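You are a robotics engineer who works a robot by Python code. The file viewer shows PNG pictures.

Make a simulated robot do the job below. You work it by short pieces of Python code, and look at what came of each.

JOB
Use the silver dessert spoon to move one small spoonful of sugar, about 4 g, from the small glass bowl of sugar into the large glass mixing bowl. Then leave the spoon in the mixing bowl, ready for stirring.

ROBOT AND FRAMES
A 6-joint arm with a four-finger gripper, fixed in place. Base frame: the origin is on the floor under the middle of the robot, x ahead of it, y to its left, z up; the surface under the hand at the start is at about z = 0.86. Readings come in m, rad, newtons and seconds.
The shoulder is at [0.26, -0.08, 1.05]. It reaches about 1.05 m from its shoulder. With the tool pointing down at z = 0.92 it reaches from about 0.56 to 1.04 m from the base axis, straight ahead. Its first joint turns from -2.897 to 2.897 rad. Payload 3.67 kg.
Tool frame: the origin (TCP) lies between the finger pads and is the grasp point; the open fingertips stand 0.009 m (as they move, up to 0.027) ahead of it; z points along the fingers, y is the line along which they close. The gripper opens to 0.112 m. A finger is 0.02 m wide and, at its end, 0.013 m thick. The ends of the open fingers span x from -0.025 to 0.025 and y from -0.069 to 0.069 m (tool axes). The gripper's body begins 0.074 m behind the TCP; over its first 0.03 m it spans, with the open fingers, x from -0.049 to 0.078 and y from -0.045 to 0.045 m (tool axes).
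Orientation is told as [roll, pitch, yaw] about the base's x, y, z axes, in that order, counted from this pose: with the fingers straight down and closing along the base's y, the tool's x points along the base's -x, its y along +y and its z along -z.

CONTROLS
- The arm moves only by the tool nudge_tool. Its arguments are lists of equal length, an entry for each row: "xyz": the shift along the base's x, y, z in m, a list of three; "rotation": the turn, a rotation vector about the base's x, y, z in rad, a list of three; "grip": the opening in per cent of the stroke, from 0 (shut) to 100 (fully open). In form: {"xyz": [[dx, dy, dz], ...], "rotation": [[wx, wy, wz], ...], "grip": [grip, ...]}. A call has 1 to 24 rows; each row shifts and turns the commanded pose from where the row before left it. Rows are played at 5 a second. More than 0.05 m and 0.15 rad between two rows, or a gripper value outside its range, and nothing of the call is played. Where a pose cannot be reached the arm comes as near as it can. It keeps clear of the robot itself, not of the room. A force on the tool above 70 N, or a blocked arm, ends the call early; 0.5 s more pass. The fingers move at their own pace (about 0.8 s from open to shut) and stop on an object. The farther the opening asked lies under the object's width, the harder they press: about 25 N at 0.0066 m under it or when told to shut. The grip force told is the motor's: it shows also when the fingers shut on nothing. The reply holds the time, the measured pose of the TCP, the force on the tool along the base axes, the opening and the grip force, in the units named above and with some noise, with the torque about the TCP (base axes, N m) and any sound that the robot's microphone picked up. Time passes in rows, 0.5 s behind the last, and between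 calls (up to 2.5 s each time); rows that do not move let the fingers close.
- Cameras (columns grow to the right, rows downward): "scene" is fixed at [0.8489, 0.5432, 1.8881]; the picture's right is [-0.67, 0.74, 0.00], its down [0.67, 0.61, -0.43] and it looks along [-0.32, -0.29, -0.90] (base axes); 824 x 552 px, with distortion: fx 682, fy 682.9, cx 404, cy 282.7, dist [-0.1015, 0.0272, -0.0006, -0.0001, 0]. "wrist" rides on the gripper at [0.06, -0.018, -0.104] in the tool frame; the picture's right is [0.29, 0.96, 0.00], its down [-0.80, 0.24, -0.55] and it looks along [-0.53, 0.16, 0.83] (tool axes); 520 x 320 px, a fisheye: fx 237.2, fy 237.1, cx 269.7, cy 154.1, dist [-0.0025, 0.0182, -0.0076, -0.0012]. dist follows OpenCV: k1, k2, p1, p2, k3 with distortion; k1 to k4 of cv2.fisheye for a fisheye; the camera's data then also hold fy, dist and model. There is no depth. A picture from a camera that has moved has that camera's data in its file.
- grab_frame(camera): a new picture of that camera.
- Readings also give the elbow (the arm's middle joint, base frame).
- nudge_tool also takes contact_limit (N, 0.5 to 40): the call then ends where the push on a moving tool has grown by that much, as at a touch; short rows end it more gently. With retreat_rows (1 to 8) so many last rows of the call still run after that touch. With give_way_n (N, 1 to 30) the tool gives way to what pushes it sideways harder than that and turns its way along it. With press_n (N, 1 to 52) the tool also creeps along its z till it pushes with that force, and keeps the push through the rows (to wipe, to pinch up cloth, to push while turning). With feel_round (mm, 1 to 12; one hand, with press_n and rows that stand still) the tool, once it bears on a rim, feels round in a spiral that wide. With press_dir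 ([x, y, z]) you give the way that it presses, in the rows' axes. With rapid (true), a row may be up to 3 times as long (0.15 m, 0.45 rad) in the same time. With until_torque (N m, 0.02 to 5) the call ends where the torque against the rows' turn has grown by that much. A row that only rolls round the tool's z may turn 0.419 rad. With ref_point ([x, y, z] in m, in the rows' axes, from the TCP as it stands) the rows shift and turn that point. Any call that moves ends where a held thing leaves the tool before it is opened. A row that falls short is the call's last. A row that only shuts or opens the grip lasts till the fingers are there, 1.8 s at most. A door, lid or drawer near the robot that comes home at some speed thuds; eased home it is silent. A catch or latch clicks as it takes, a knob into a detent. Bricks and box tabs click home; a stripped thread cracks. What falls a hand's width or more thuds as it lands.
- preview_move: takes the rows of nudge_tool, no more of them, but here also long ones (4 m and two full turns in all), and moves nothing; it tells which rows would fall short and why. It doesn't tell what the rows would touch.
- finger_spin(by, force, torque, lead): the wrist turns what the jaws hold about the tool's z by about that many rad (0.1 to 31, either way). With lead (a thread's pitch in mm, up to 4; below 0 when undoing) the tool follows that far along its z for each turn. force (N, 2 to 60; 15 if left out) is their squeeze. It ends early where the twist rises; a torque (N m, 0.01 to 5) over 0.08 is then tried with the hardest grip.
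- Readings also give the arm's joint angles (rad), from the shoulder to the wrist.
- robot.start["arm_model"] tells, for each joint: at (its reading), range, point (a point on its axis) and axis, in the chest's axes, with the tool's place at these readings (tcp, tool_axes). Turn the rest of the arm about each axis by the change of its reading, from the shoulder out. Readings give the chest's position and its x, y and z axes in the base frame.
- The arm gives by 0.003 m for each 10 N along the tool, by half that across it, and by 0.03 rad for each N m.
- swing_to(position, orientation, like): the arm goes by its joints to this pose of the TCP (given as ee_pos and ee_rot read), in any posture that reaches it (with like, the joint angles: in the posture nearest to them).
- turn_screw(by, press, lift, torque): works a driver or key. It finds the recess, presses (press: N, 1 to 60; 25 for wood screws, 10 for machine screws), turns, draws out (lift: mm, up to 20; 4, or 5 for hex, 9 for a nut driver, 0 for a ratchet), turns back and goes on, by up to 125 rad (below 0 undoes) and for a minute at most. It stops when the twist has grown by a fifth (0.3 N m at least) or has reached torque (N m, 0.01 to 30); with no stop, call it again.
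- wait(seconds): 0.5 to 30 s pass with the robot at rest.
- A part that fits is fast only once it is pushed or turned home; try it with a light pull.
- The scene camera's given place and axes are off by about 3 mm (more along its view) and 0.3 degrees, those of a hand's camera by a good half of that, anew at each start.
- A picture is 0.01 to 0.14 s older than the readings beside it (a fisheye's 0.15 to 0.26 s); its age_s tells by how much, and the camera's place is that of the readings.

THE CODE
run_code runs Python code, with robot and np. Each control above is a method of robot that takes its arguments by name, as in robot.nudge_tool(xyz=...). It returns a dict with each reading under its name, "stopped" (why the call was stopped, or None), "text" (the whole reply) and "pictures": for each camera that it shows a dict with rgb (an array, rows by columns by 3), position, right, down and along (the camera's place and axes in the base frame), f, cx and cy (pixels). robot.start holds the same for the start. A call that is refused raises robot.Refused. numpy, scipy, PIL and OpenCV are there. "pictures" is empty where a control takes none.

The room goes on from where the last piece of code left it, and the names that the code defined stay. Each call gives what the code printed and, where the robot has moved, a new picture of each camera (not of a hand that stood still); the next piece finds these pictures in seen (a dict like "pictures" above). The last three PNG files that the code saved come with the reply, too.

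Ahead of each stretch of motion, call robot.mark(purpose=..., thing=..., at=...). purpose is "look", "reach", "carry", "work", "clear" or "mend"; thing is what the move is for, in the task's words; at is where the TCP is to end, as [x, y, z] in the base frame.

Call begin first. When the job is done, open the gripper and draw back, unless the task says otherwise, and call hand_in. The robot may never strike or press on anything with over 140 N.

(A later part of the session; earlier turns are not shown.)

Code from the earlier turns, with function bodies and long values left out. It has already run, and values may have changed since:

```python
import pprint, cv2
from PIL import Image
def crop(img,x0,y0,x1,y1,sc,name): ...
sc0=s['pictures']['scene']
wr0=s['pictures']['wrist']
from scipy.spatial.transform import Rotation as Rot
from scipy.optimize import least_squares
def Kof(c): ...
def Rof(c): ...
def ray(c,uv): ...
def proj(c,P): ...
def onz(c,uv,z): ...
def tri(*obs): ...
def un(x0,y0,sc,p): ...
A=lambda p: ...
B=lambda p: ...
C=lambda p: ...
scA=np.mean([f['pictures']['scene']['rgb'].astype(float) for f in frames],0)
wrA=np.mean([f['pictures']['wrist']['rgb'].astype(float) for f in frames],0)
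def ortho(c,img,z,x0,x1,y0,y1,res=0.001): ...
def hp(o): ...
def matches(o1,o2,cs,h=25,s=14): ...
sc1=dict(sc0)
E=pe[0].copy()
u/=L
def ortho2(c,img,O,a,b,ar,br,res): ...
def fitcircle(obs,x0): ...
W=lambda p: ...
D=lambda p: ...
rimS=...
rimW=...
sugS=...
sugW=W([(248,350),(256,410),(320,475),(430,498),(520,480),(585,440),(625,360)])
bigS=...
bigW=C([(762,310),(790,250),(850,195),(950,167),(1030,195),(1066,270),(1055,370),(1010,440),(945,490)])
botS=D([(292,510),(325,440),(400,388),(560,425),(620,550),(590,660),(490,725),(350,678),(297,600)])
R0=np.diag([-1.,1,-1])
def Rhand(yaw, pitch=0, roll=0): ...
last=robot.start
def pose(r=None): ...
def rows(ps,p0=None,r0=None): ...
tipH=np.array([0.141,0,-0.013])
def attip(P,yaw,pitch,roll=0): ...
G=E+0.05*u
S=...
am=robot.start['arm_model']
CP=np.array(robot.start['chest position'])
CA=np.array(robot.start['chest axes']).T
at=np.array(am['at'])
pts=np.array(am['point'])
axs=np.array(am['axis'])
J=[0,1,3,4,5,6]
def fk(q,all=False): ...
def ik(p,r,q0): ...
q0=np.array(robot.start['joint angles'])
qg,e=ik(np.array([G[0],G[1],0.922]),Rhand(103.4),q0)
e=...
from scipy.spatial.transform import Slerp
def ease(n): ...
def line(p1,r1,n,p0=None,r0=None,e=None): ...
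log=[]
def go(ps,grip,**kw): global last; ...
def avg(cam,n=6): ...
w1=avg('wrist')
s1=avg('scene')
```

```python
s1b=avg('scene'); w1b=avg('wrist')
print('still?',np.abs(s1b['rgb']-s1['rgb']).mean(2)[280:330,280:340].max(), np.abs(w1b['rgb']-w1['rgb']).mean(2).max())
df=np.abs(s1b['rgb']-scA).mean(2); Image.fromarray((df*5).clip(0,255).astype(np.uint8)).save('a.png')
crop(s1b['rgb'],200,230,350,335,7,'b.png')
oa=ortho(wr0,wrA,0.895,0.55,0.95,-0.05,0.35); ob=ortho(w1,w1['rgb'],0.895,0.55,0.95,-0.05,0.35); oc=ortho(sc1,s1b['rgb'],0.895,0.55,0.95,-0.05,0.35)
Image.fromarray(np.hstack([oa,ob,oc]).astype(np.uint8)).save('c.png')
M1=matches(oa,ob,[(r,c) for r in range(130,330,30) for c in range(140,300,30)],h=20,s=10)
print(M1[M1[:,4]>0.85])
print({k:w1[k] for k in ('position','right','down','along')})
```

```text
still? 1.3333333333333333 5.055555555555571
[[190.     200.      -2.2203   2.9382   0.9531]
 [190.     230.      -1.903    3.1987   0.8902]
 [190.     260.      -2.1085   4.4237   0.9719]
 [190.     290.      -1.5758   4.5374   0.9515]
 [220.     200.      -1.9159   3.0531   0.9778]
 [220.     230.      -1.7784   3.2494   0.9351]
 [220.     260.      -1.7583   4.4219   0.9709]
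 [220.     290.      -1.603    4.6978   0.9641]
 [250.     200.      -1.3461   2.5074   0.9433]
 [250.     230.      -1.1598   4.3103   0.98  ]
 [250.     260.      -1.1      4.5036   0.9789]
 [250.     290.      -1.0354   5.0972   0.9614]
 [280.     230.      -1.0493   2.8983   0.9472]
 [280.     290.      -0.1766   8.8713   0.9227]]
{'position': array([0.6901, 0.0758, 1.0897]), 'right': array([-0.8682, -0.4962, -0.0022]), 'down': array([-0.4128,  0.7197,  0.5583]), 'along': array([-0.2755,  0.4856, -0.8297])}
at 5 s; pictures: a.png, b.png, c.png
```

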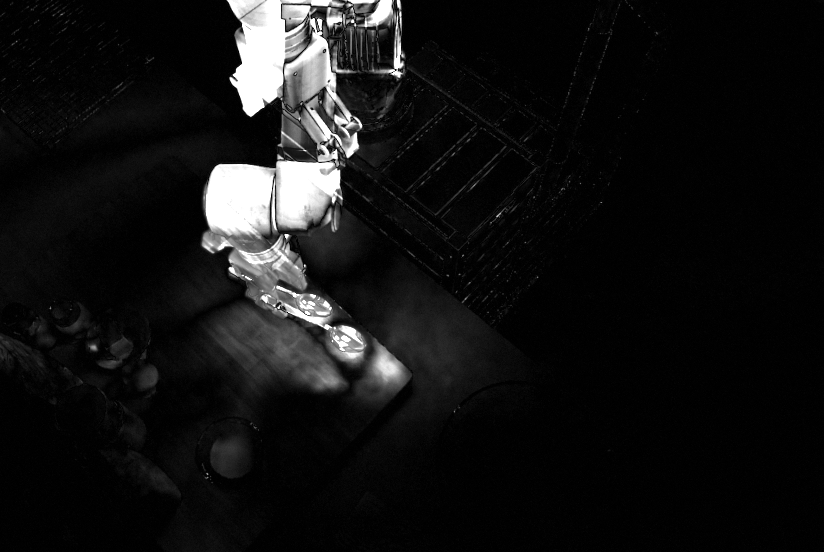

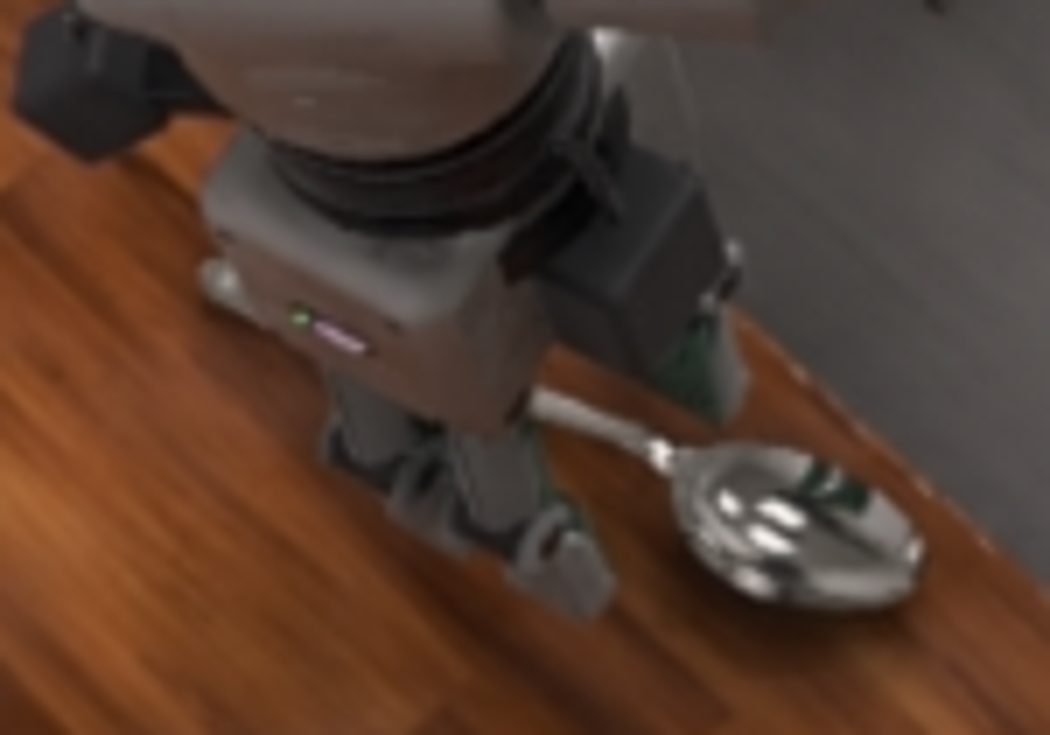

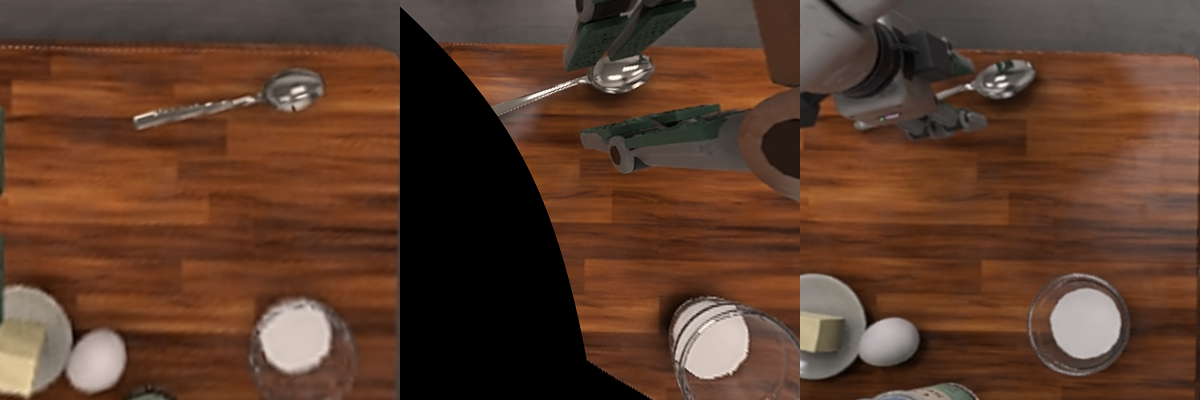

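```python
sc0a=dict(sc0); sc0a['rgb']=scA; wr0a=dict(wr0); wr0a['rgb']=wrA
views={'s':sc0a,'w0':wr0a,'w1':w1}
def corr(c,x):  # correction in the camera's own frame
    c=dict(c); Rm=Rof(c); c['position']=np.array(c['position'])+Rm@x[:3]; R2=Rm@Rot.from_rotvec(x[3:6]).as_matrix()
    c['right'],c['down'],c['along']=R2.T; return c
def hp2(o):
    g=np.log(o.mean(2)+5); g=cv2.GaussianBlur(g,(0,0),1.6)
    return np.dstack([cv2.Sobel(g,cv2.CV_32F,1,0)*3,cv2.Sobel(g,cv2.CV_32F,0,1)]).astype(np.float32)
def wood(o): return (o[...,0]>1.45*o[...,1])&(o[...,0]>40)
def pairm(ca,cb,z=0.895,h=18,s=10,thr=0.75):
    x0,x1,y0,y1=0.58,1.03,-0.2,0.36
    a=ortho(ca,ca['rgb'],z,x0,x1,y0,y1); b=ortho(cb,cb['rgb'],z,x0,x1,y0,y1); ga,gb=hp2(a),hp2(b); ok=wood(a)&wood(b); out=[]
    for r in range(h+s,a.shape[0]-h-s-1,16):
        for c in range(h+s,a.shape[1]-h-s-1,16):
            if ok[r-h-4:r+h+5,c-h-4:c+h+5].mean()<0.999: continue
            m=cv2.matchTemplate(gb[r-h-s:r+h+s+1,c-h-s:c+h+s+1],ga[r-h:r+h+1,c-h:c+h+1],cv2.TM_CCOEFF_NORMED); i,j=np.unravel_index(m.argmax(),m.shape)
            if 0<i<2*s and 0<j<2*s and m.max()>thr:
                cj=m[i,j-1]-2*m[i,j]+m[i,j+1]
                di=0.5*(m[i-1,j]-m[i+1,j])/(m[i-1,j]-2*m[i,j]+m[i+1,j]); dj=0.5*(m[i,j-1]-m[i,j+1])/cj
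                Pa=np.array([x0+r*1e-3,y0+c*1e-3,z]); Pb=Pa+[(i-s+di)*1e-3,(j-s+dj)*1e-3,0]
                out.append(np.r_[proj(ca,Pa),proj(cb,Pb),-cj])
    return np.array(out)
PM={}
PM['s','w0']=pairm({**sc0a,'position':sc1['position']},wr0a); PM['s','w1']=pairm({**sc0a,'position':sc1['position']},w1); PM['w0','w1']=pairm(wr0a,w1)
print({k:len(v) for k,v in PM.items()})
def BA(zprior=None):
    wn=[k for k in views if k!='s']
    def cams(x):
        d={'s':corr(views['s'],x[:6])}
        for i,k in enumerate(wn): d[k]=corr(views[k],x[6:12]+x[13+6*i:19+6*i])
        return d
    sig=np.r_[[.003,.003,.005],[.005]*3,[.0018]*3,[.003]*3,[1.],([.0003]*3+[.002]*3)*len(wn)]
    def f(x):
        d=cams(x);z=0.895+x[12];R_=[x/sig]
        for (a,b),m in PM.items():
            if len(m)==0: continue
            e=(onz(d[a],m[:,:2],z)-onz(d[b],m[:,2:4],z))
            R_+= [e[:,0]/0.0005,e[:,1]/np.where(m[:,4]>0.04,0.0005,0.002)]
        if zprior: R_.append([(z-zprior[0])/zprior[1]])
        return np.concatenate(R_)
    r=least_squares(f,np.zeros(len(sig)),loss='soft_l1',x_scale=sig.clip(0,0.005))
    cov=np.linalg.inv(r.jac.T@r.jac)
    print('x',r.x,'\nzb',0.895+r.x[12],np.sqrt(cov[12,12]),'rms',np.sqrt(np.mean(r.fun[len(sig):]**2)))
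    return r.x,cams(r.x)
X,CM=BA()
ZB=0.895+X[12]
F=lambda p:un(200,230,7,p)
print('end',onz(CM['s'],F((201,273)),ZB+0.002),'tip',onz(CM['s'],F((921,568)),ZB+0.013))
print('tip',tri((CM['s'],F((921,568))),(CM['w1'],(274,167.5))),'neck',tri((CM['s'],F((678,462))),(CM['w1'],(296,110.5))))
crop(w1['rgb'],240,0,360,180,6,'a.png'); crop(w1['rgb'],0,60,90,170,10,'b.png')
```

```text
{('s', 'w0'): 198, ('s', 'w1'): 28, ('w0', 'w1'): 70}
x [ 0.0027 -0.0041  0.0049 -0.004   0.0015  0.0003  0.0004 -0.0004 -0.0003
  0.0006  0.0001  0.0009  0.0063  0.      0.     -0.      0.     -0.0001
  0.0015 -0.     -0.     -0.      0.0002  0.0001 -0.0009] 
zb 0.901257852663116 0.0021570289658696716 rms 0.22636860066007303
end [0.6735 0.0082 0.9033] tip [0.6166 0.1874 0.9143]
tip (array([0.6189, 0.1882, 0.915 ]), [0.0022, 0.0022]) neck (array([0.6351, 0.1299, 0.916 ]), [0.0001, 0.0001])
at 5 s; pictures: a.png, b.png
```

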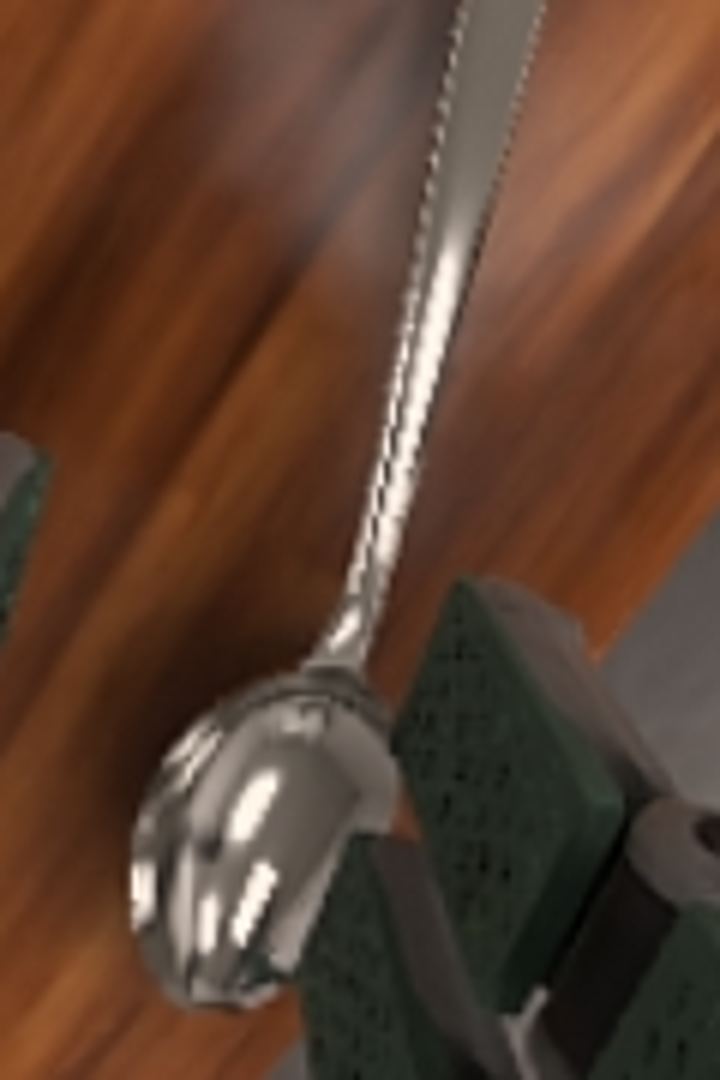

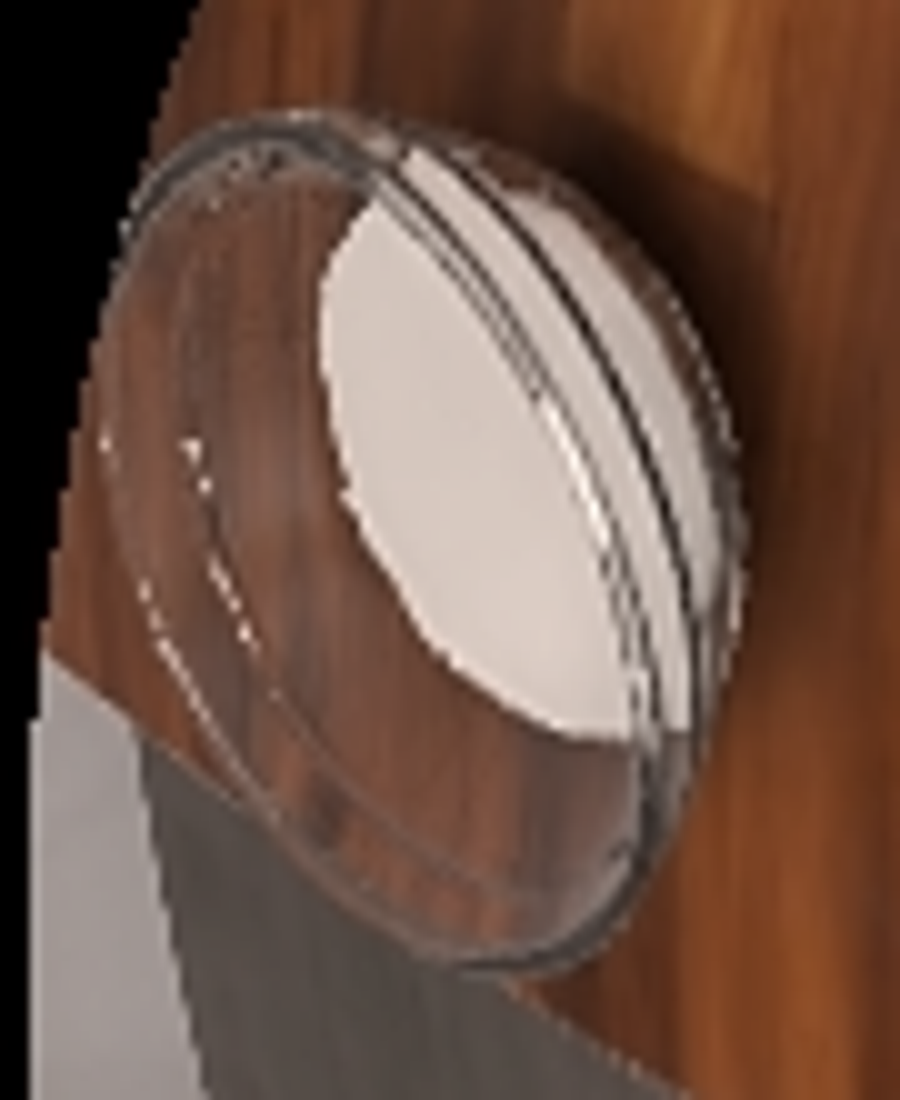

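```python
H=lambda p:un(240,0,6,p)
for a,b,h in (((457,5),(546,5),0.006),((420,200),(497,200),0.010),((388,400),(436,400),0.014),((348,570),(396,570),0.017)):
    Pa,Pb=onz(CM['w1'],H(a),ZB+h),onz(CM['w1'],H(b),ZB+h); print((Pa+Pb)/2,np.linalg.norm(Pa-Pb))
E=np.array([0.6735,0.0082,ZB]); YG=107.6
dirv=lambda y:np.array([np.cos(np.radians(y)),np.sin(np.radians(y)),0])
u=dirv(YG); v=dirv(YG+90); G=E+0.05*u; print(G)
robot.mark(purpose='reach',thing='silver dessert spoon',at=[float(G[0]),float(G[1]),0.929])
p0,r0=pose(); ps=line((G[0],G[1],0.948),Rhand(YG),9)
ps=[(np.array([p[0],p[1],p0[2]+(0.948-p0[2])*t**1.5]),r) for (p,r),t in zip(ps,ease(9))]
go(ps,28)
w2=avg('wrist'); s2=avg('scene')
crop(w2['rgb'],160,0,440,260,4,'a.png')
```

```text
[0.6626 0.0456 0.9073] 0.011112392691467507
[0.6544 0.0701 0.9113] 0.009573422101758001
[0.6463 0.0946 0.9153] 0.006028087213105074
[0.6392 0.1157 0.9183] 0.00616756061342094
[0.6584 0.0559 0.9013]
clock: 7.4
ee_pos: [0.6569, 0.0553, 0.9481]
ee_rot: [0.001, -0.001, 1.878]
force: [-0.7, 0.2, 0.3]
wrist_torque: [0.0, 0.0, 0.04]
grip_width: 0.0315
grasp_force: 0.1
joint angles: [-0.497, 0.248, 0.0, 2.203, 0.0, 0.689, -1.381]
elbow: [0.3858, -0.0123, 1.4527]
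joints allow a turn about the tool's z of: [4.363, -1.571]
chest position: [0.2624, -0.0001, 1.0481]
chest axes: [[1.0, 0.0, -0.0014], [0.0, 1.0, -0.0001], [0.0014, 0.0001, 1.0]]
at 7 s; pictures: scene, wrist, a.png
```

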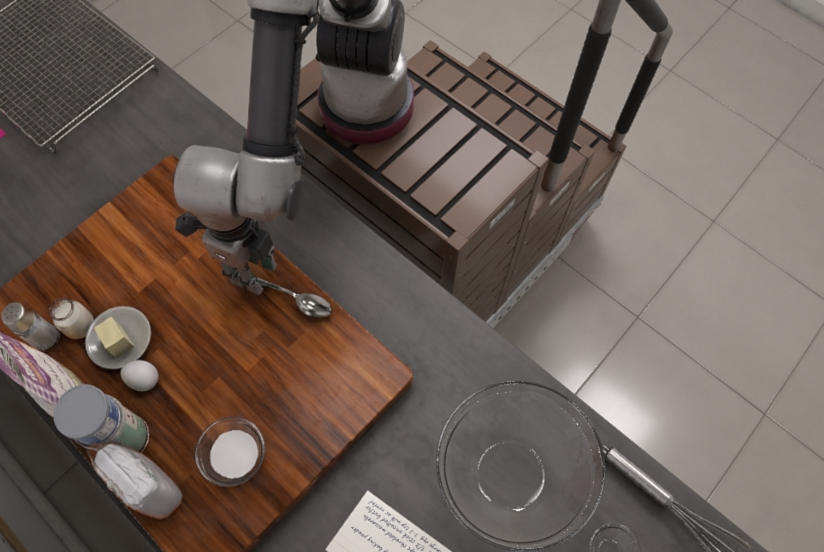

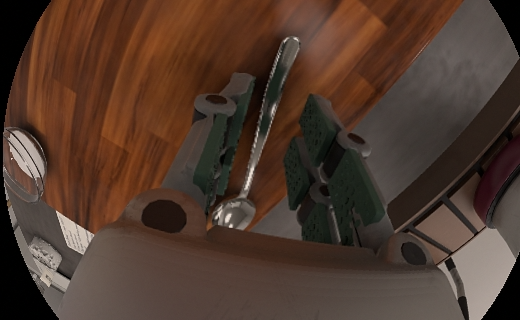

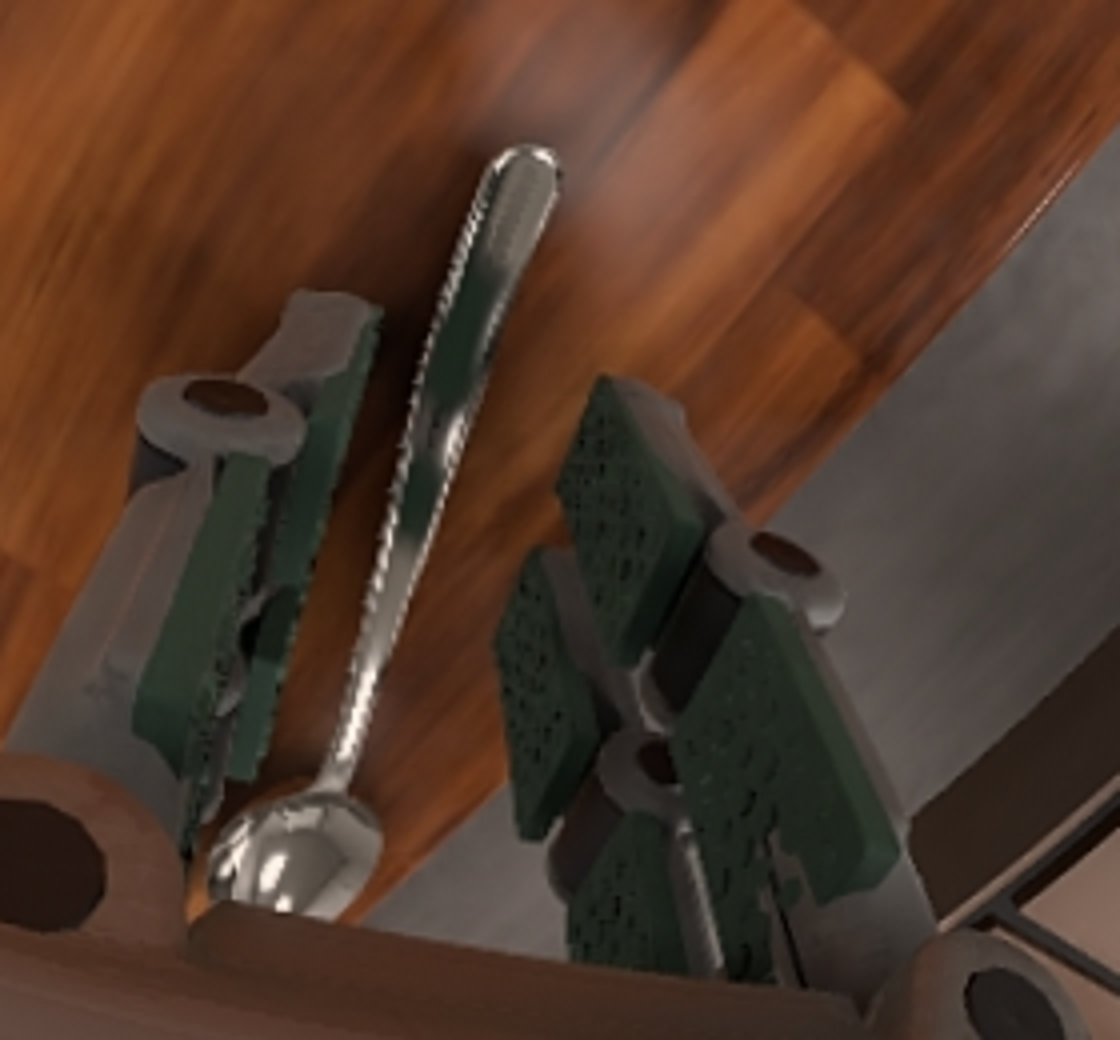

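```python
views['w2']=w2
PM['s','w2']=pairm(CM['s'],w2,ZB); PM['w0','w2']=pairm(wr0a,w2,ZB); PM['w1','w2']=pairm(w1,w2,ZB)
print({k:len(v) for k,v in PM.items()})
X,CM=BA(); ZB=0.895+X[12]
I=lambda p:un(160,0,4,p)
p,r=pose()
print('end',onz(CM['w2'],I((536,144)),ZB+0.002),tri((CM['w2'],I((536,144))),(CM['s'],F((201,273)))))
for a,b,h in (((476,190),(556,205),0.002),((430,335),(495,350),0.005),((390,500),(436,515),0.010),((347,690),(378,697),0.016)):
    Pa,Pb=onz(CM['w2'],I(a),ZB+h),onz(CM['w2'],I(b),ZB+h); m=(Pa+Pb)/2; print(m,np.linalg.norm(Pa-Pb),r.inv().apply(m-p))
print('neck',tri((CM['w2'],I((328,793))),(CM['w1'],H((333,672))),(CM['s'],F((678,462)))))
# fingertip corners in hand axes
for z in (0.024,0.026,0.028):
    print(z,[r.inv().apply(onz(CM['w2'],I(q),p[2]-z)-p) for q in ((384,308),(601,375),(556,488),(531,549),(494,640))])
Q=lambda p:un(0,60,10,p)
rimW1=Q([(125,220),(190,140),(280,110),(100,445),(140,590),(205,725),(300,860),(400,945),(500,980),(600,945),(660,870)])
print('rim',fitcircle([(CM['s'],rimS),(CM['w1'],rimW1),(CM['w0'],rimW[[0,6,7,8,9,10,11]])],[0.87,0.24,0.935,0.048]))
sugW1=Q([(365,205),(325,270),(320,350),(345,490),(400,600),(450,665),(540,725),(600,742)])
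print('sugar',fitcircle([(CM['s'],sugS),(CM['w1'],sugW1),(CM['w0'],sugW)],[0.87,0.24,0.915,0.034]))
for z in (0.86,0.865,0.87):
    P=onz(CM['s'],botS,z)[:,:2]; rr=least_squares(lambda p:np.linalg.norm(P-p[:2],axis=1)-p[2],[0.6,0.5,0.05]); print(z,rr.x)
print('big',fitcircle([(CM['s'],bigS),(CM['w0'],bigW[3:])],[0.6,0.53,0.96,0.11]))
print('paper',tri((CM['s'],(367,491)),(CM['w0'],C((580,416))),(CM['w1'],(74.7,181))))
```

```text
{('s', 'w0'): 198, ('s', 'w1'): 28, ('w0', 'w1'): 70, ('s', 'w2'): 61, ('w0', 'w2'): 95, ('w1', 'w2'): 60}
x [ 0.0038 -0.0021  0.0031 -0.0028  0.0008 -0.0008 -0.0001 -0.0004 -0.0003
  0.0015  0.0009  0.0015  0.0041  0.      0.     -0.      0.      0.0003
  0.     -0.0001 -0.0004  0.0003  0.0007  0.002   0.0004  0.0001  0.0003
 -0.0003 -0.0001 -0.0018  0.0002] 
zb 0.8991069393201395 0.0019320893847356224 rms 0.2311475458309308
end [0.6728 0.0081 0.9011] (array([0.6735, 0.008 , 0.9019]), [0.0007, 0.0007])
[0.6702 0.017  0.9011] 0.012851044107879598 [-0.0406 -0.0012 -0.047 ]
[0.6638 0.0412 0.9041] 0.0108664657343802 [-0.0155 -0.0023 -0.044 ]
[0.6549 0.0688 0.9091] 0.00831161583143325 [ 0.0134 -0.0023 -0.039 ]
[0.6431 0.1036 0.9151] 0.005927184602990236 [ 0.0502 -0.0015 -0.033 ]
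neck (array([0.6354, 0.1304, 0.915 ]), [0.0004, 0.0005, 0.0003])
0.024 [array([-0.023 , -0.0165, -0.024 ]), array([-0.0226,  0.0159, -0.024 ]), array([-0.0035,  0.0158, -0.024 ]), array([ 0.0077,  0.0157, -0.024 ]), array([ 0.0259,  0.0156, -0.024 ])]
0.026 [array([-0.0225, -0.0164, -0.026 ]), array([-0.022 ,  0.0164, -0.026 ]), array([-0.0026,  0.0163, -0.026 ]), array([ 0.0087,  0.0162, -0.026 ]), array([ 0.0272,  0.0161, -0.026 ])]
0.028 [array([-0.0219, -0.0164, -0.028 ]), array([-0.0215,  0.017 , -0.028 ]), array([-0.0018,  0.0169, -0.028 ]), array([ 0.0097,  0.0168, -0.028 ]), array([ 0.0285,  0.0167, -0.028 ])]
rim (array([0.8688, 0.2408, 0.9397, 0.0492]), np.float64(0.002977313113778926))
sugar (array([0.8681, 0.2396, 0.9146, 0.0345]), np.float64(0.001039127099392946))
0.86 [0.6139 0.5505 0.0499]
0.865 [0.615  0.5504 0.0497]
0.87 [0.6161 0.5504 0.0494]
big (array([0.6154, 0.5504, 0.9659, 0.1148]), np.float64(0.0070968697000973885))
paper (array([0.7982, 0.3972, 0.8768]), [0.0271, 0.0315, 0.0571])
at 7 s; pictures: none, as the robot has not moved
```

```python
G=np.array([0.6588,0.0558,0])
go(line((G[0],G[1],0.920),Rhand(YG),0,e=[0.15,0.33,0.5,0.62,0.7,0.75,0.8,0.85,0.9,0.95,1.0]),22,contact_limit=3.5)
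w3=avg('wrist')
crop(w3['rgb'],160,0,440,260,4,'a.png')
```

```text
clock: 9.6
ee_pos: [0.6599, 0.0559, 0.9268]
ee_rot: [0.001, 0.001, 1.878]
force: [0.4, -1.1, 1.8]
wrist_torque: [0.02, -0.06, -0.03]
grip_width: 0.0243
grasp_force: 0.1
joint angles: [-0.496, 0.291, 0.0, 2.217, -0.002, 0.632, -1.381]
elbow: [0.4011, -0.0043, 1.4463]
joints allow a turn about the tool's z of: [4.363, -1.571]
chest position: [0.2624, -0.0001, 1.0481]
chest axes: [[1.0, 0.0, -0.0014], [0.0, 1.0, -0.0001], [0.0014, 0.0001, 1.0]]
stopped in row 9: the force on the tool changed by as much as was asked; the commanded pose now lies on the row's line, as far along as the tool got
at 10 s; pictures: scene, wrist, a.png
```

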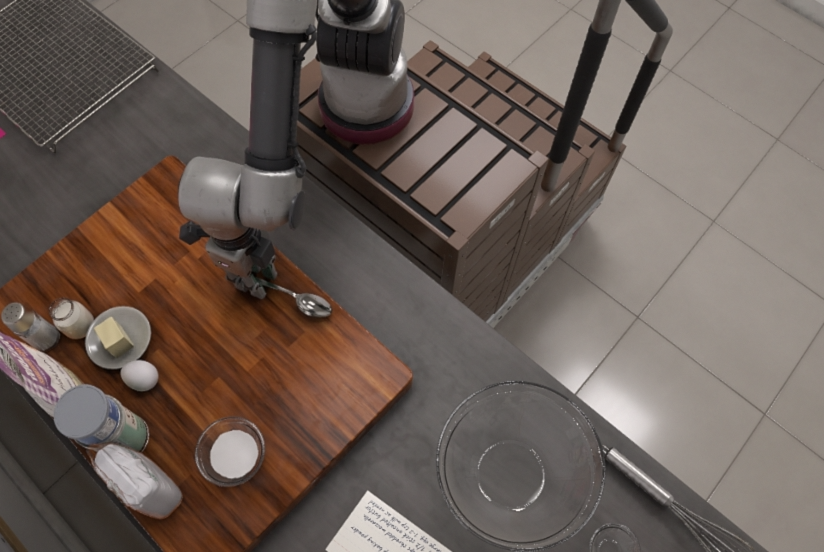

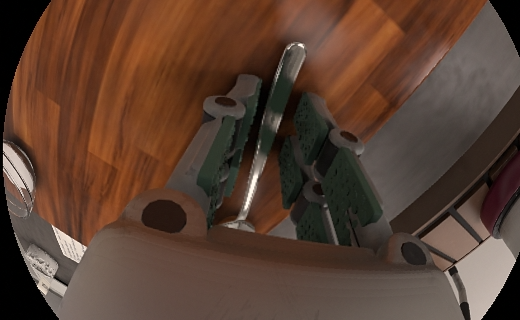

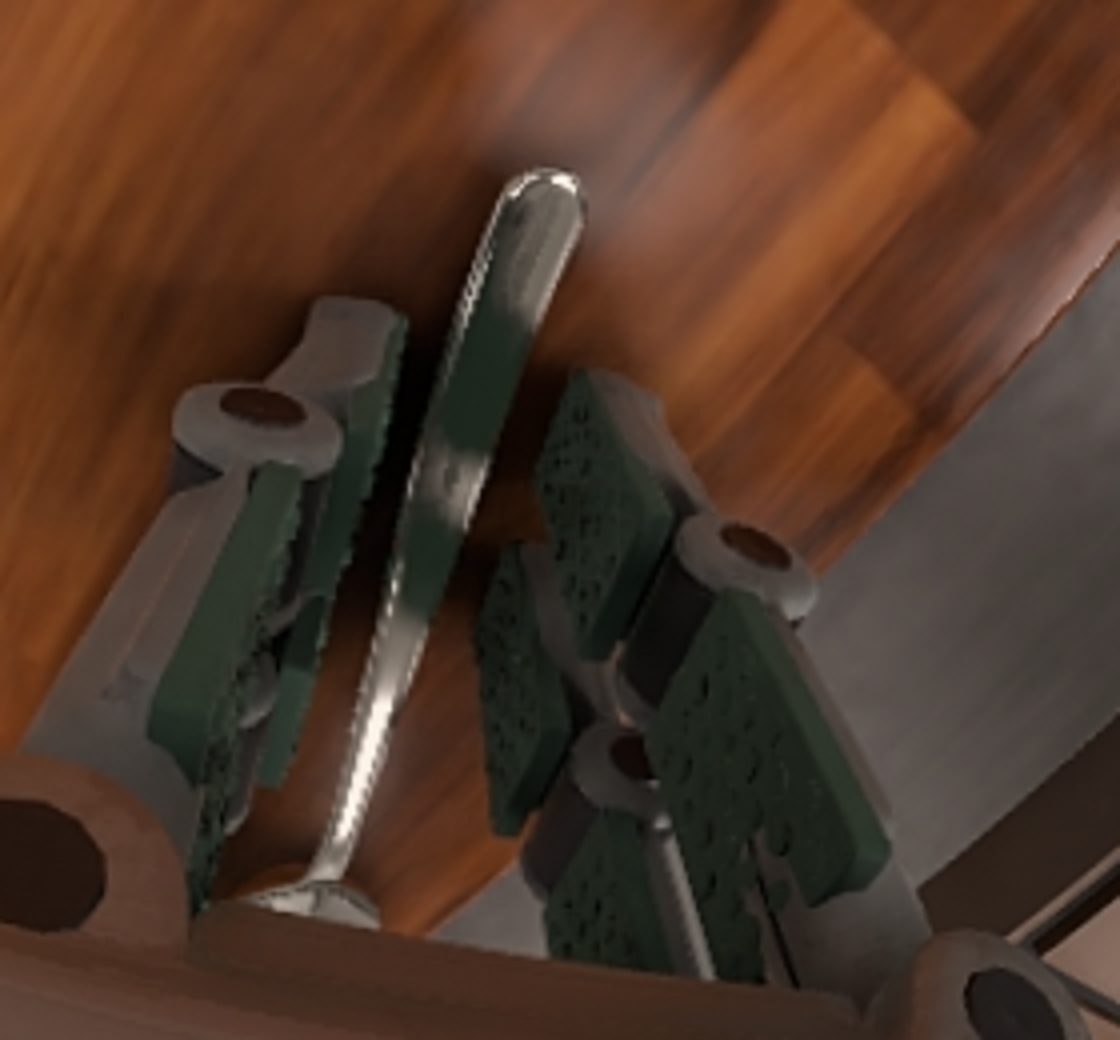

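```python
last=robot.nudge_tool(xyz=[[0,0,0.0007],[0,0,0],[0,0,0]],rotation=[[0,0,0]]*3,grip=[12,0,0]); print(last['text'])
w4=avg('wrist'); s4=avg('scene'); pg,rgr=pose()
crop(w4['rgb'],160,0,440,260,4,'a.png'); crop(s4['rgb'],200,230,350,335,7,'b.png')
```

```text
clock: 10.8
ee_pos: [0.6583, 0.0588, 0.9279]
ee_rot: [0.002, -0.001, 1.878]
force: [0.1, 0.5, 0.0]
mean force: [-0.35, 0.19, 0.47]
wrist_torque: [0.05, 0.02, -0.03]
grip_width: 0.0114
grasp_force: 25.2
joint angles: [-0.496, 0.29, 0.0, 2.215, 0.002, 0.637, -1.382]
elbow: [0.4007, -0.005, 1.4426]
joints allow a turn about the tool's z of: [4.363, -1.571]
chest position: [0.2624, -0.0001, 1.0481]
chest axes: [[1.0, 0.0, -0.0014], [0.0, 1.0, -0.0001], [0.0014, 0.0001, 1.0]]
at 11 s; pictures: scene, wrist, a.png, b.png
```

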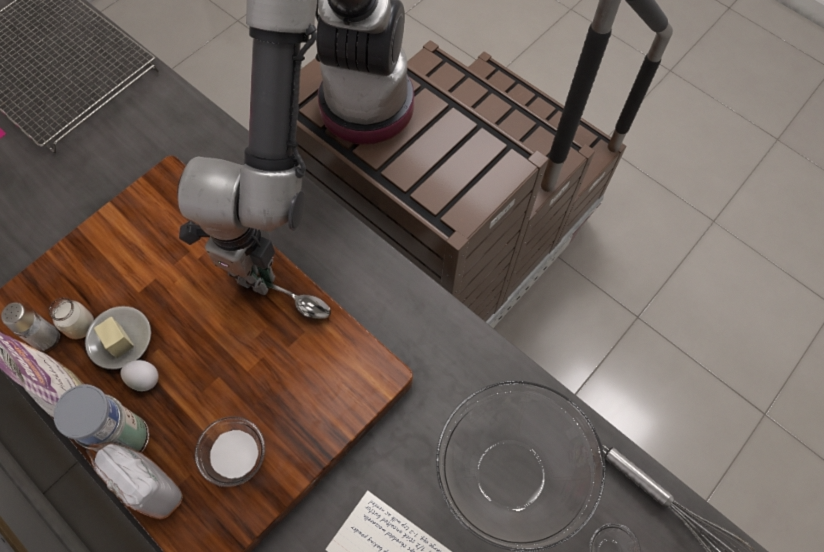

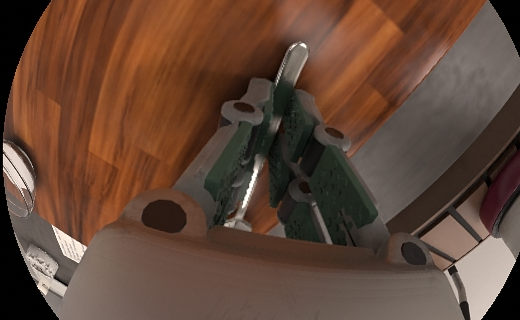

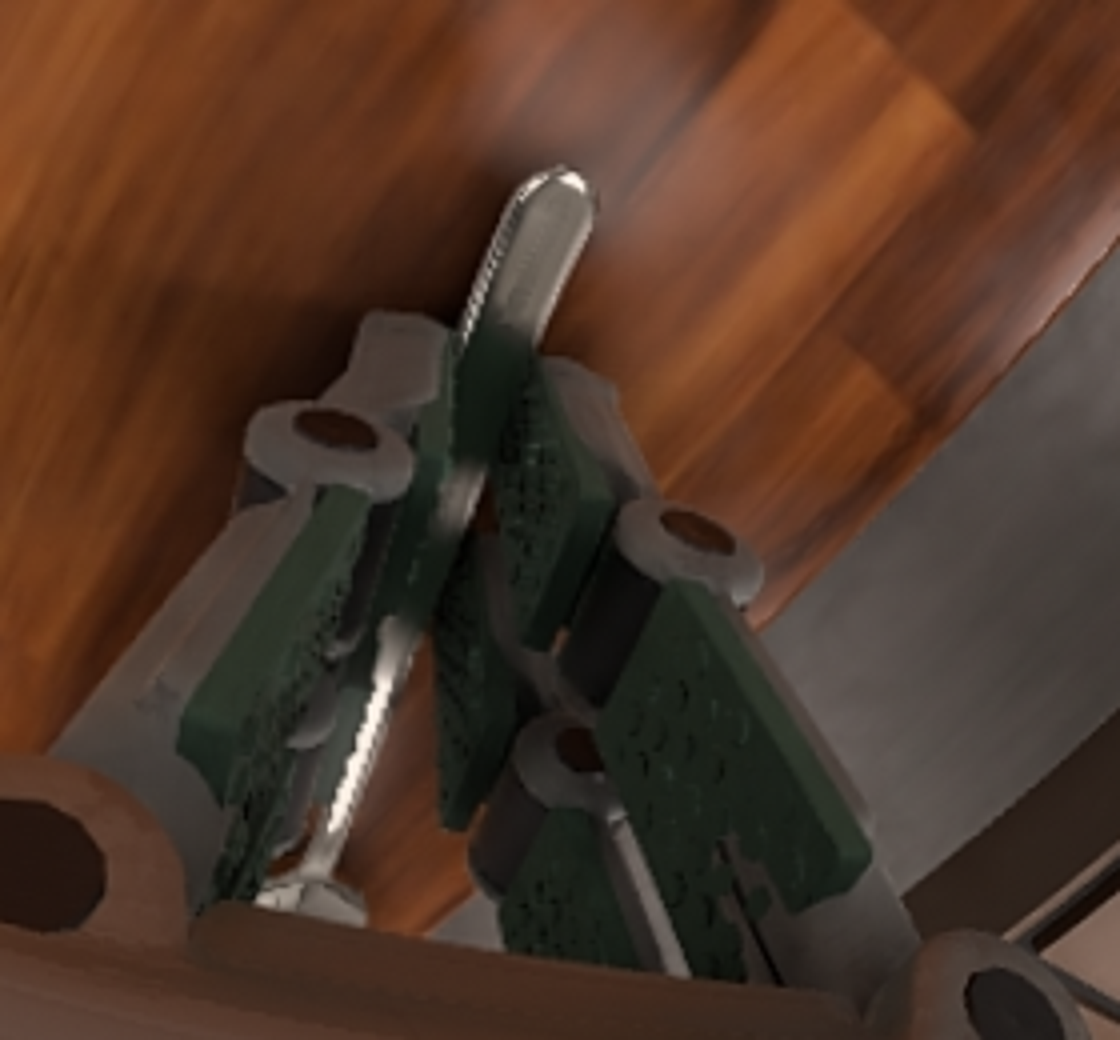

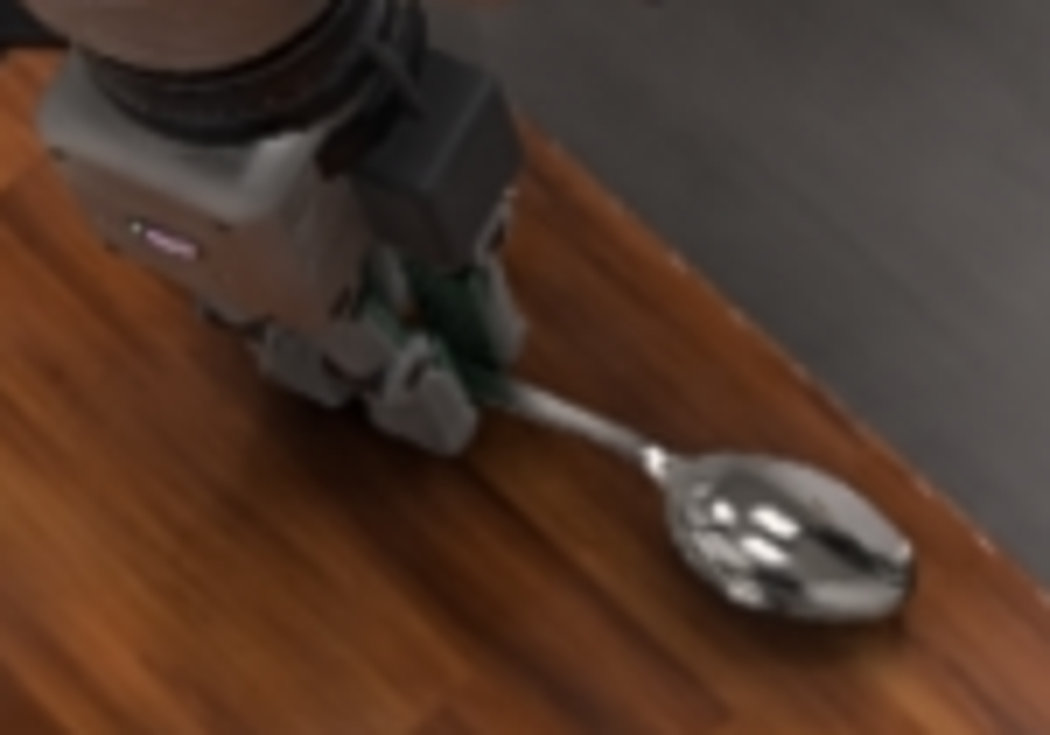

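```python
fs=[robot.grab_frame(camera='wrist')['pictures']['wrist'] for i in range(4)]
print([f['position'] for f in fs],[f['along'] for f in fs])
for l in log+[last]:
    a,b=fk(np.array(l['joint angles'])); print(a,np.array(l['ee_pos'])-a,np.array(l['ee_rot'])-b.as_euler('xyz'))
views['w3']=w3
PM['s','w3']=pairm(CM['s'],w3,ZB); PM['w0','w3']=pairm(wr0a,w3,ZB); PM['w1','w3']=pairm(w1,w3,ZB); PM['w2','w3']=pairm(w2,w3,ZB)
X,CM=BA((0.9005,0.0007)); ZB=0.895+X[12]
rimF=fitcircle([(CM['s'],rimS),(CM['w1'],rimW1),(CM['w0'],rimW[[0,6,7,8,9,10,11]])],[0.87,0.24,0.935,0.048]);print(rimF)
sugF=fitcircle([(CM['s'],sugS),(CM['w1'],sugW1),(CM['w0'],sugW)],[0.87,0.24,0.915,0.034]);print(sugF)
def overlay(c,box,sc,curves,name=None):
    x0,y0,x1,y1=box
    im=np.array(Image.fromarray(c['rgb'].astype(np.uint8)[y0:y1,x0:x1]).resize(((x1-x0)*sc,(y1-y0)*sc),Image.BICUBIC))
    for P,col in curves:
        uv=(proj(c,np.atleast_2d(P))-[x0,y0]+0.5)*sc-0.5
        for q in uv: cv2.circle(im,(int(round(q[0])),int(round(q[1]))),1,col,-1)
    if name: Image.fromarray(im).save(name)
    return im
def circ(c,z,r,n=90):
    t=np.linspace(0,2*np.pi,n,endpoint=False); return np.c_[c[0]+r*np.cos(t),c[1]+r*np.sin(t),np.full(n,z)]
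SC=(rimF[0][:2]+sugF[0][:2])/2
cv=[(circ(SC,rimF[0][2],rimF[0][3]),(0,255,255)),(circ(SC,sugF[0][2],sugF[0][3]),(255,0,0)),(circ(SC,ZB+0.004,0.022),(0,200,0)),(circ(SC,ZB+0.009,0.029),(0,0,255))]
overlay(CM['w1'],(0,60,90,170),10,cv,'a.png'); overlay(CM['w2'],(0,115,70,215),10,cv,'b.png'); overlay(CM['s'],(185,405,280,500),10,cv,'c.png');
```

```text
[array([0.6937, 0.0055, 1.0314]), array([0.6937, 0.0055, 1.0314]), array([0.6937, 0.0055, 1.0314]), array([0.6937, 0.0055, 1.0314])] [array([-0.3145,  0.4566, -0.8323]), array([-0.3145,  0.4566, -0.8323]), array([-0.3145,  0.4566, -0.8323]), array([-0.3145,  0.4566, -0.8323])]
[0.6599 0.1302 0.9869] [ 0.0002  0.0001 -0.0016] [ 0.001  -0.0005  0.0027]
[0.6575 0.0564 0.9495] [-0.0006 -0.0011 -0.0014] [ 0.0026 -0.0006  0.0003]
[0.6592 0.0566 0.9281] [ 0.0007 -0.0007 -0.0013] [ 0.0029  0.0002 -0.0003]
[0.6588 0.0569 0.9289] [-0.0005  0.0019 -0.001 ] [0.0015 0.0001 0.0019]
x [ 0.0037 -0.0024  0.0029 -0.0027  0.001  -0.0005  0.      0.0002 -0.0011
  0.0012  0.0011  0.0015  0.0054  0.      0.      0.      0.0002  0.0002
  0.0004 -0.0001 -0.0003  0.0003  0.0005  0.0016  0.0003 -0.      0.0006
 -0.0003  0.0001 -0.0021  0.0005  0.0001 -0.0001 -0.     -0.0003  0.0004
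 -0.0006] 
zb 0.9003668385475041 0.0006787398137468591 rms 0.22319014396152956
(array([0.8686, 0.2408, 0.9409, 0.0492]), np.float64(0.002992591673879337))
(array([0.8678, 0.2397, 0.9158, 0.0345]), np.float64(0.001041615222434504))
at 11 s; pictures: a.png, b.png, c.png
```

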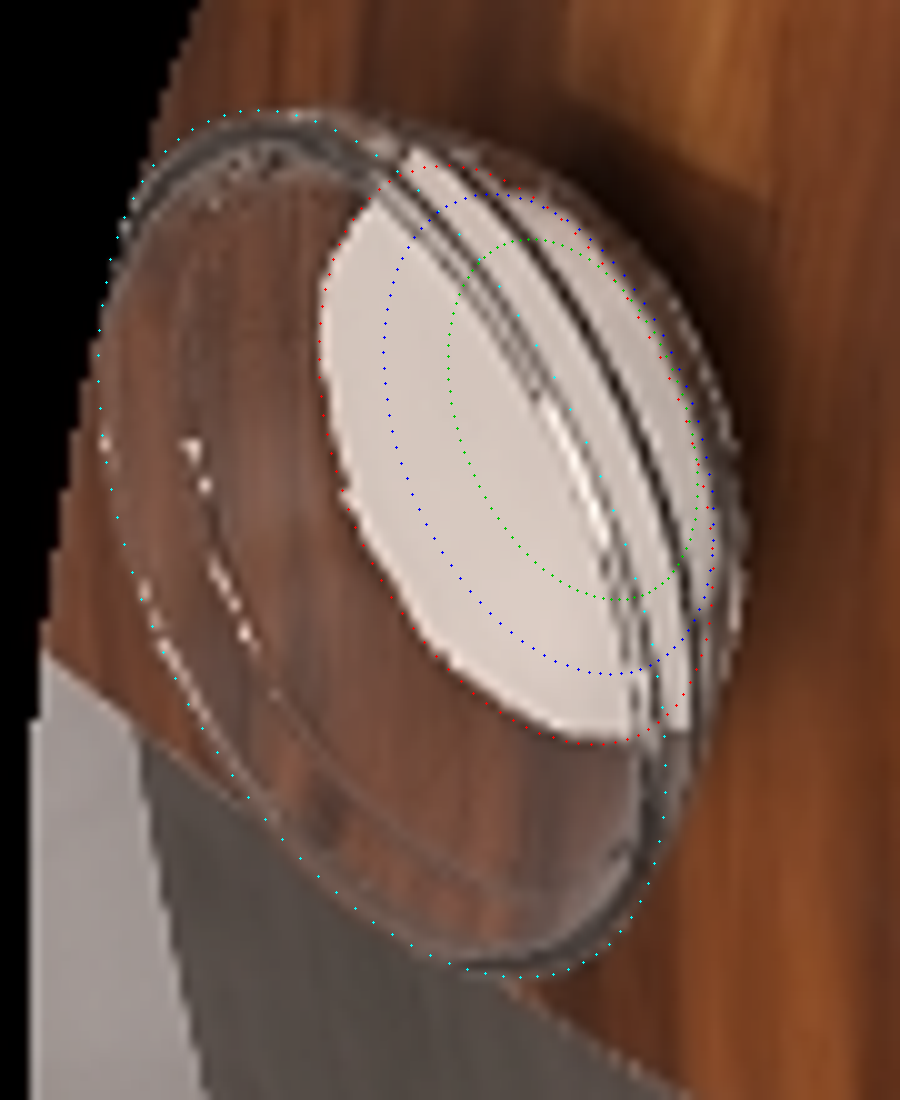

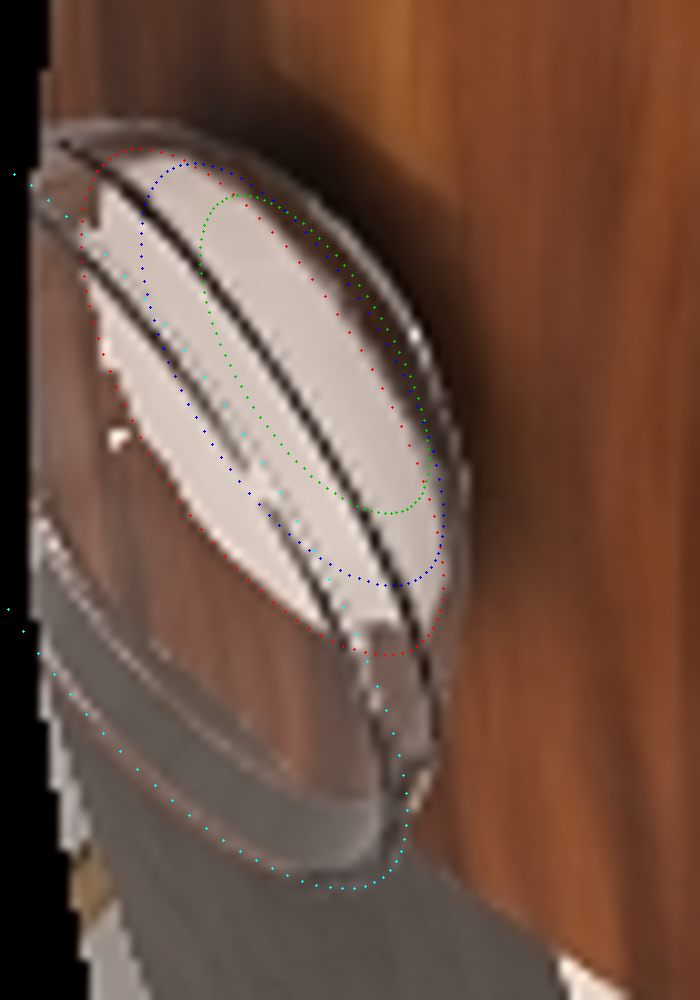

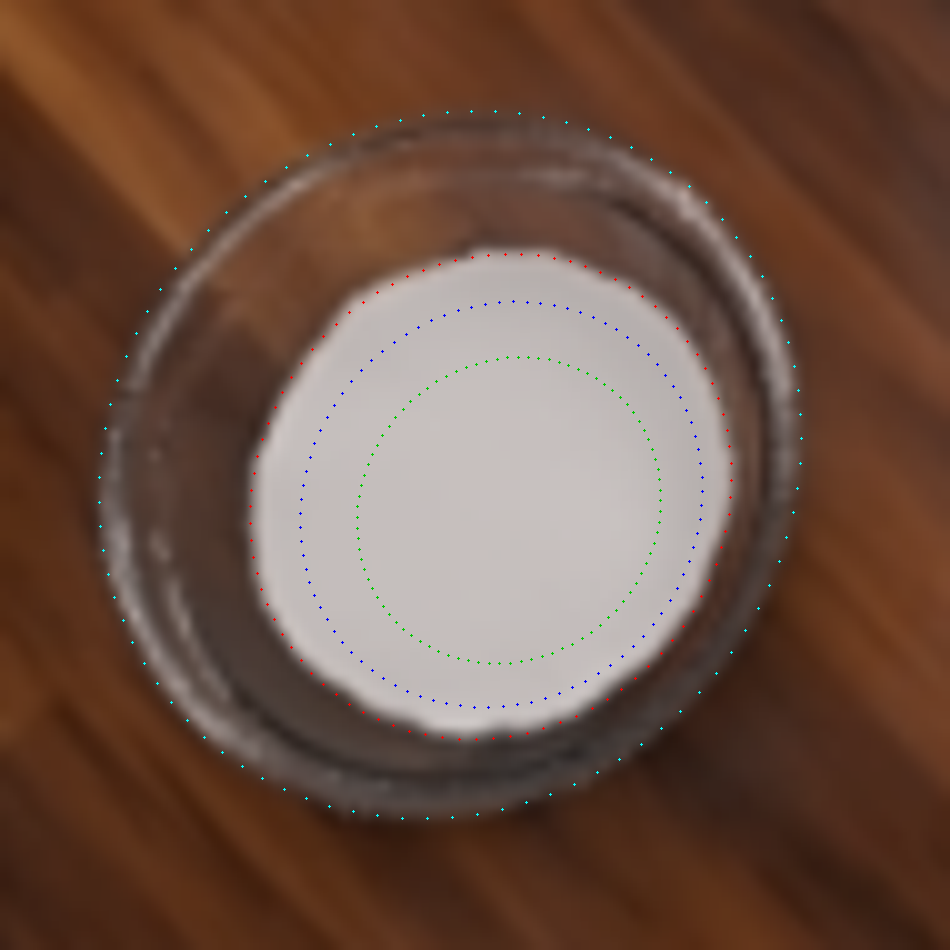

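```python
def tpose(r=None):
    r=r or last; a,b=fk(np.array(r['joint angles'])); return a+[0,0,-0.0013],Rot.from_rotvec([-0.0005,0.0015,0.001])*b
pg,rgr=tpose()
sil=[(CM['w1'],Q([(450,130),(550,180),(640,260),(700,360),(740,470),(750,550),(740,640),(710,760)])),(CM['w2'],un(0,115,10,[(130,120),(230,140),(330,220),(415,325),(460,440),(470,520),(465,620),(440,750)]))]
for h in (0,0.003,0.006,0.01,0.0155,0.02,0.025,0.03):
    print(h,[np.linalg.norm(onz(c,uv,ZB+h)[:,:2]-SC,axis=1).min().round(4) for c,uv in sil])
cs=lambda s_:{**CM['s'],'rgb':s_['rgb']}
outl=F([(668,472),(700,455),(750,453),(810,470),(870,505),(905,545),(914,578),(900,605),(860,620),(800,620),(740,603),(695,568),(670,520)])
PH=rgr.inv().apply(onz(CM['s'],outl,ZB+0.0138)-pg); print(PH)
# rim heights from two views of the spoon before the grasp
o_s=F([(680,455),(745,443),(810,455),(870,485),(912,525),(922,565),(900,600),(840,611),(770,603),(715,575),(682,530),(672,490)])
o_w=H([(290,676),(220,705),(165,765),(135,840),(130,900),(145,965),(185,1003),(235,1008),(280,988),(375,700),(398,770)])
o_2=I([(290,795),(240,815),(212,855),(208,885),(355,800),(382,835),(370,880),(340,915)])
def egg(p,t):
    x,y,z,yaw,pit,a,b,k=p
    loc=np.c_[a*np.cos(t),b*np.sin(t)*(1-k*np.cos(t)),0*t]
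    return Rhand(yaw,pit).apply(loc)+[x,y,z]
tt=np.linspace(0,2*np.pi,1500)
def f(p):
    P=egg(p,tt);o=[]
    for c,uv in ((CM['s'],o_s),(CM['w1'],o_w),(CM['w2'],o_2)):
        q=proj(c,P); o+=[cv2.pointPolygonTest(q.astype(np.float32),(float(a),float(b)),True) for a,b in uv]
    return np.r_[o,(p[3]-107.6)/1]
rr=least_squares(f,[0.6265,0.159,0.914,107.6,0.5,0.03,0.02,0.1],diff_step=1e-3,x_scale=[1e-3]*3+[1,1,1e-3,1e-3,.1]);print(rr.x,np.abs(rr.fun).max())
overlay(CM['w1'],(240,90,330,180),9,[(egg(rr.x,tt[::20]),(0,255,255))],'a.png');
```

```text
0 [np.float64(0.0224), np.float64(0.0203)]
0.003 [np.float64(0.0259), np.float64(0.0249)]
0.006 [np.float64(0.0292), np.float64(0.0298)]
0.01 [np.float64(0.0331), np.float64(0.0347)]
0.0155 [np.float64(0.0377), np.float64(0.0381)]
0.02 [np.float64(0.0406), np.float64(0.0415)]
0.025 [np.float64(0.0438), np.float64(0.0447)]
0.03 [np.float64(0.0473), np.float64(0.0463)]
[[ 0.0755 -0.0025 -0.0135]
 [ 0.08    0.0042 -0.0135]
 [ 0.09    0.0093 -0.0136]
 [ 0.1042  0.0112 -0.0136]
 [ 0.1203  0.0093 -0.0136]
 [ 0.1318  0.0039 -0.0136]
 [ 0.1372 -0.0023 -0.0136]
 [ 0.1373 -0.0093 -0.0136]
 [ 0.1309 -0.0161 -0.0136]
 [ 0.1189 -0.0217 -0.0135]
 [ 0.105  -0.0236 -0.0135]
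 [ 0.092  -0.0204 -0.0135]
 [ 0.0814 -0.0125 -0.0135]]
[  0.628    0.1609   0.9136 105.4677   3.3334   0.0305   0.018    0.0545] 2.444415789874598
at 11 s; pictures: a.png
```

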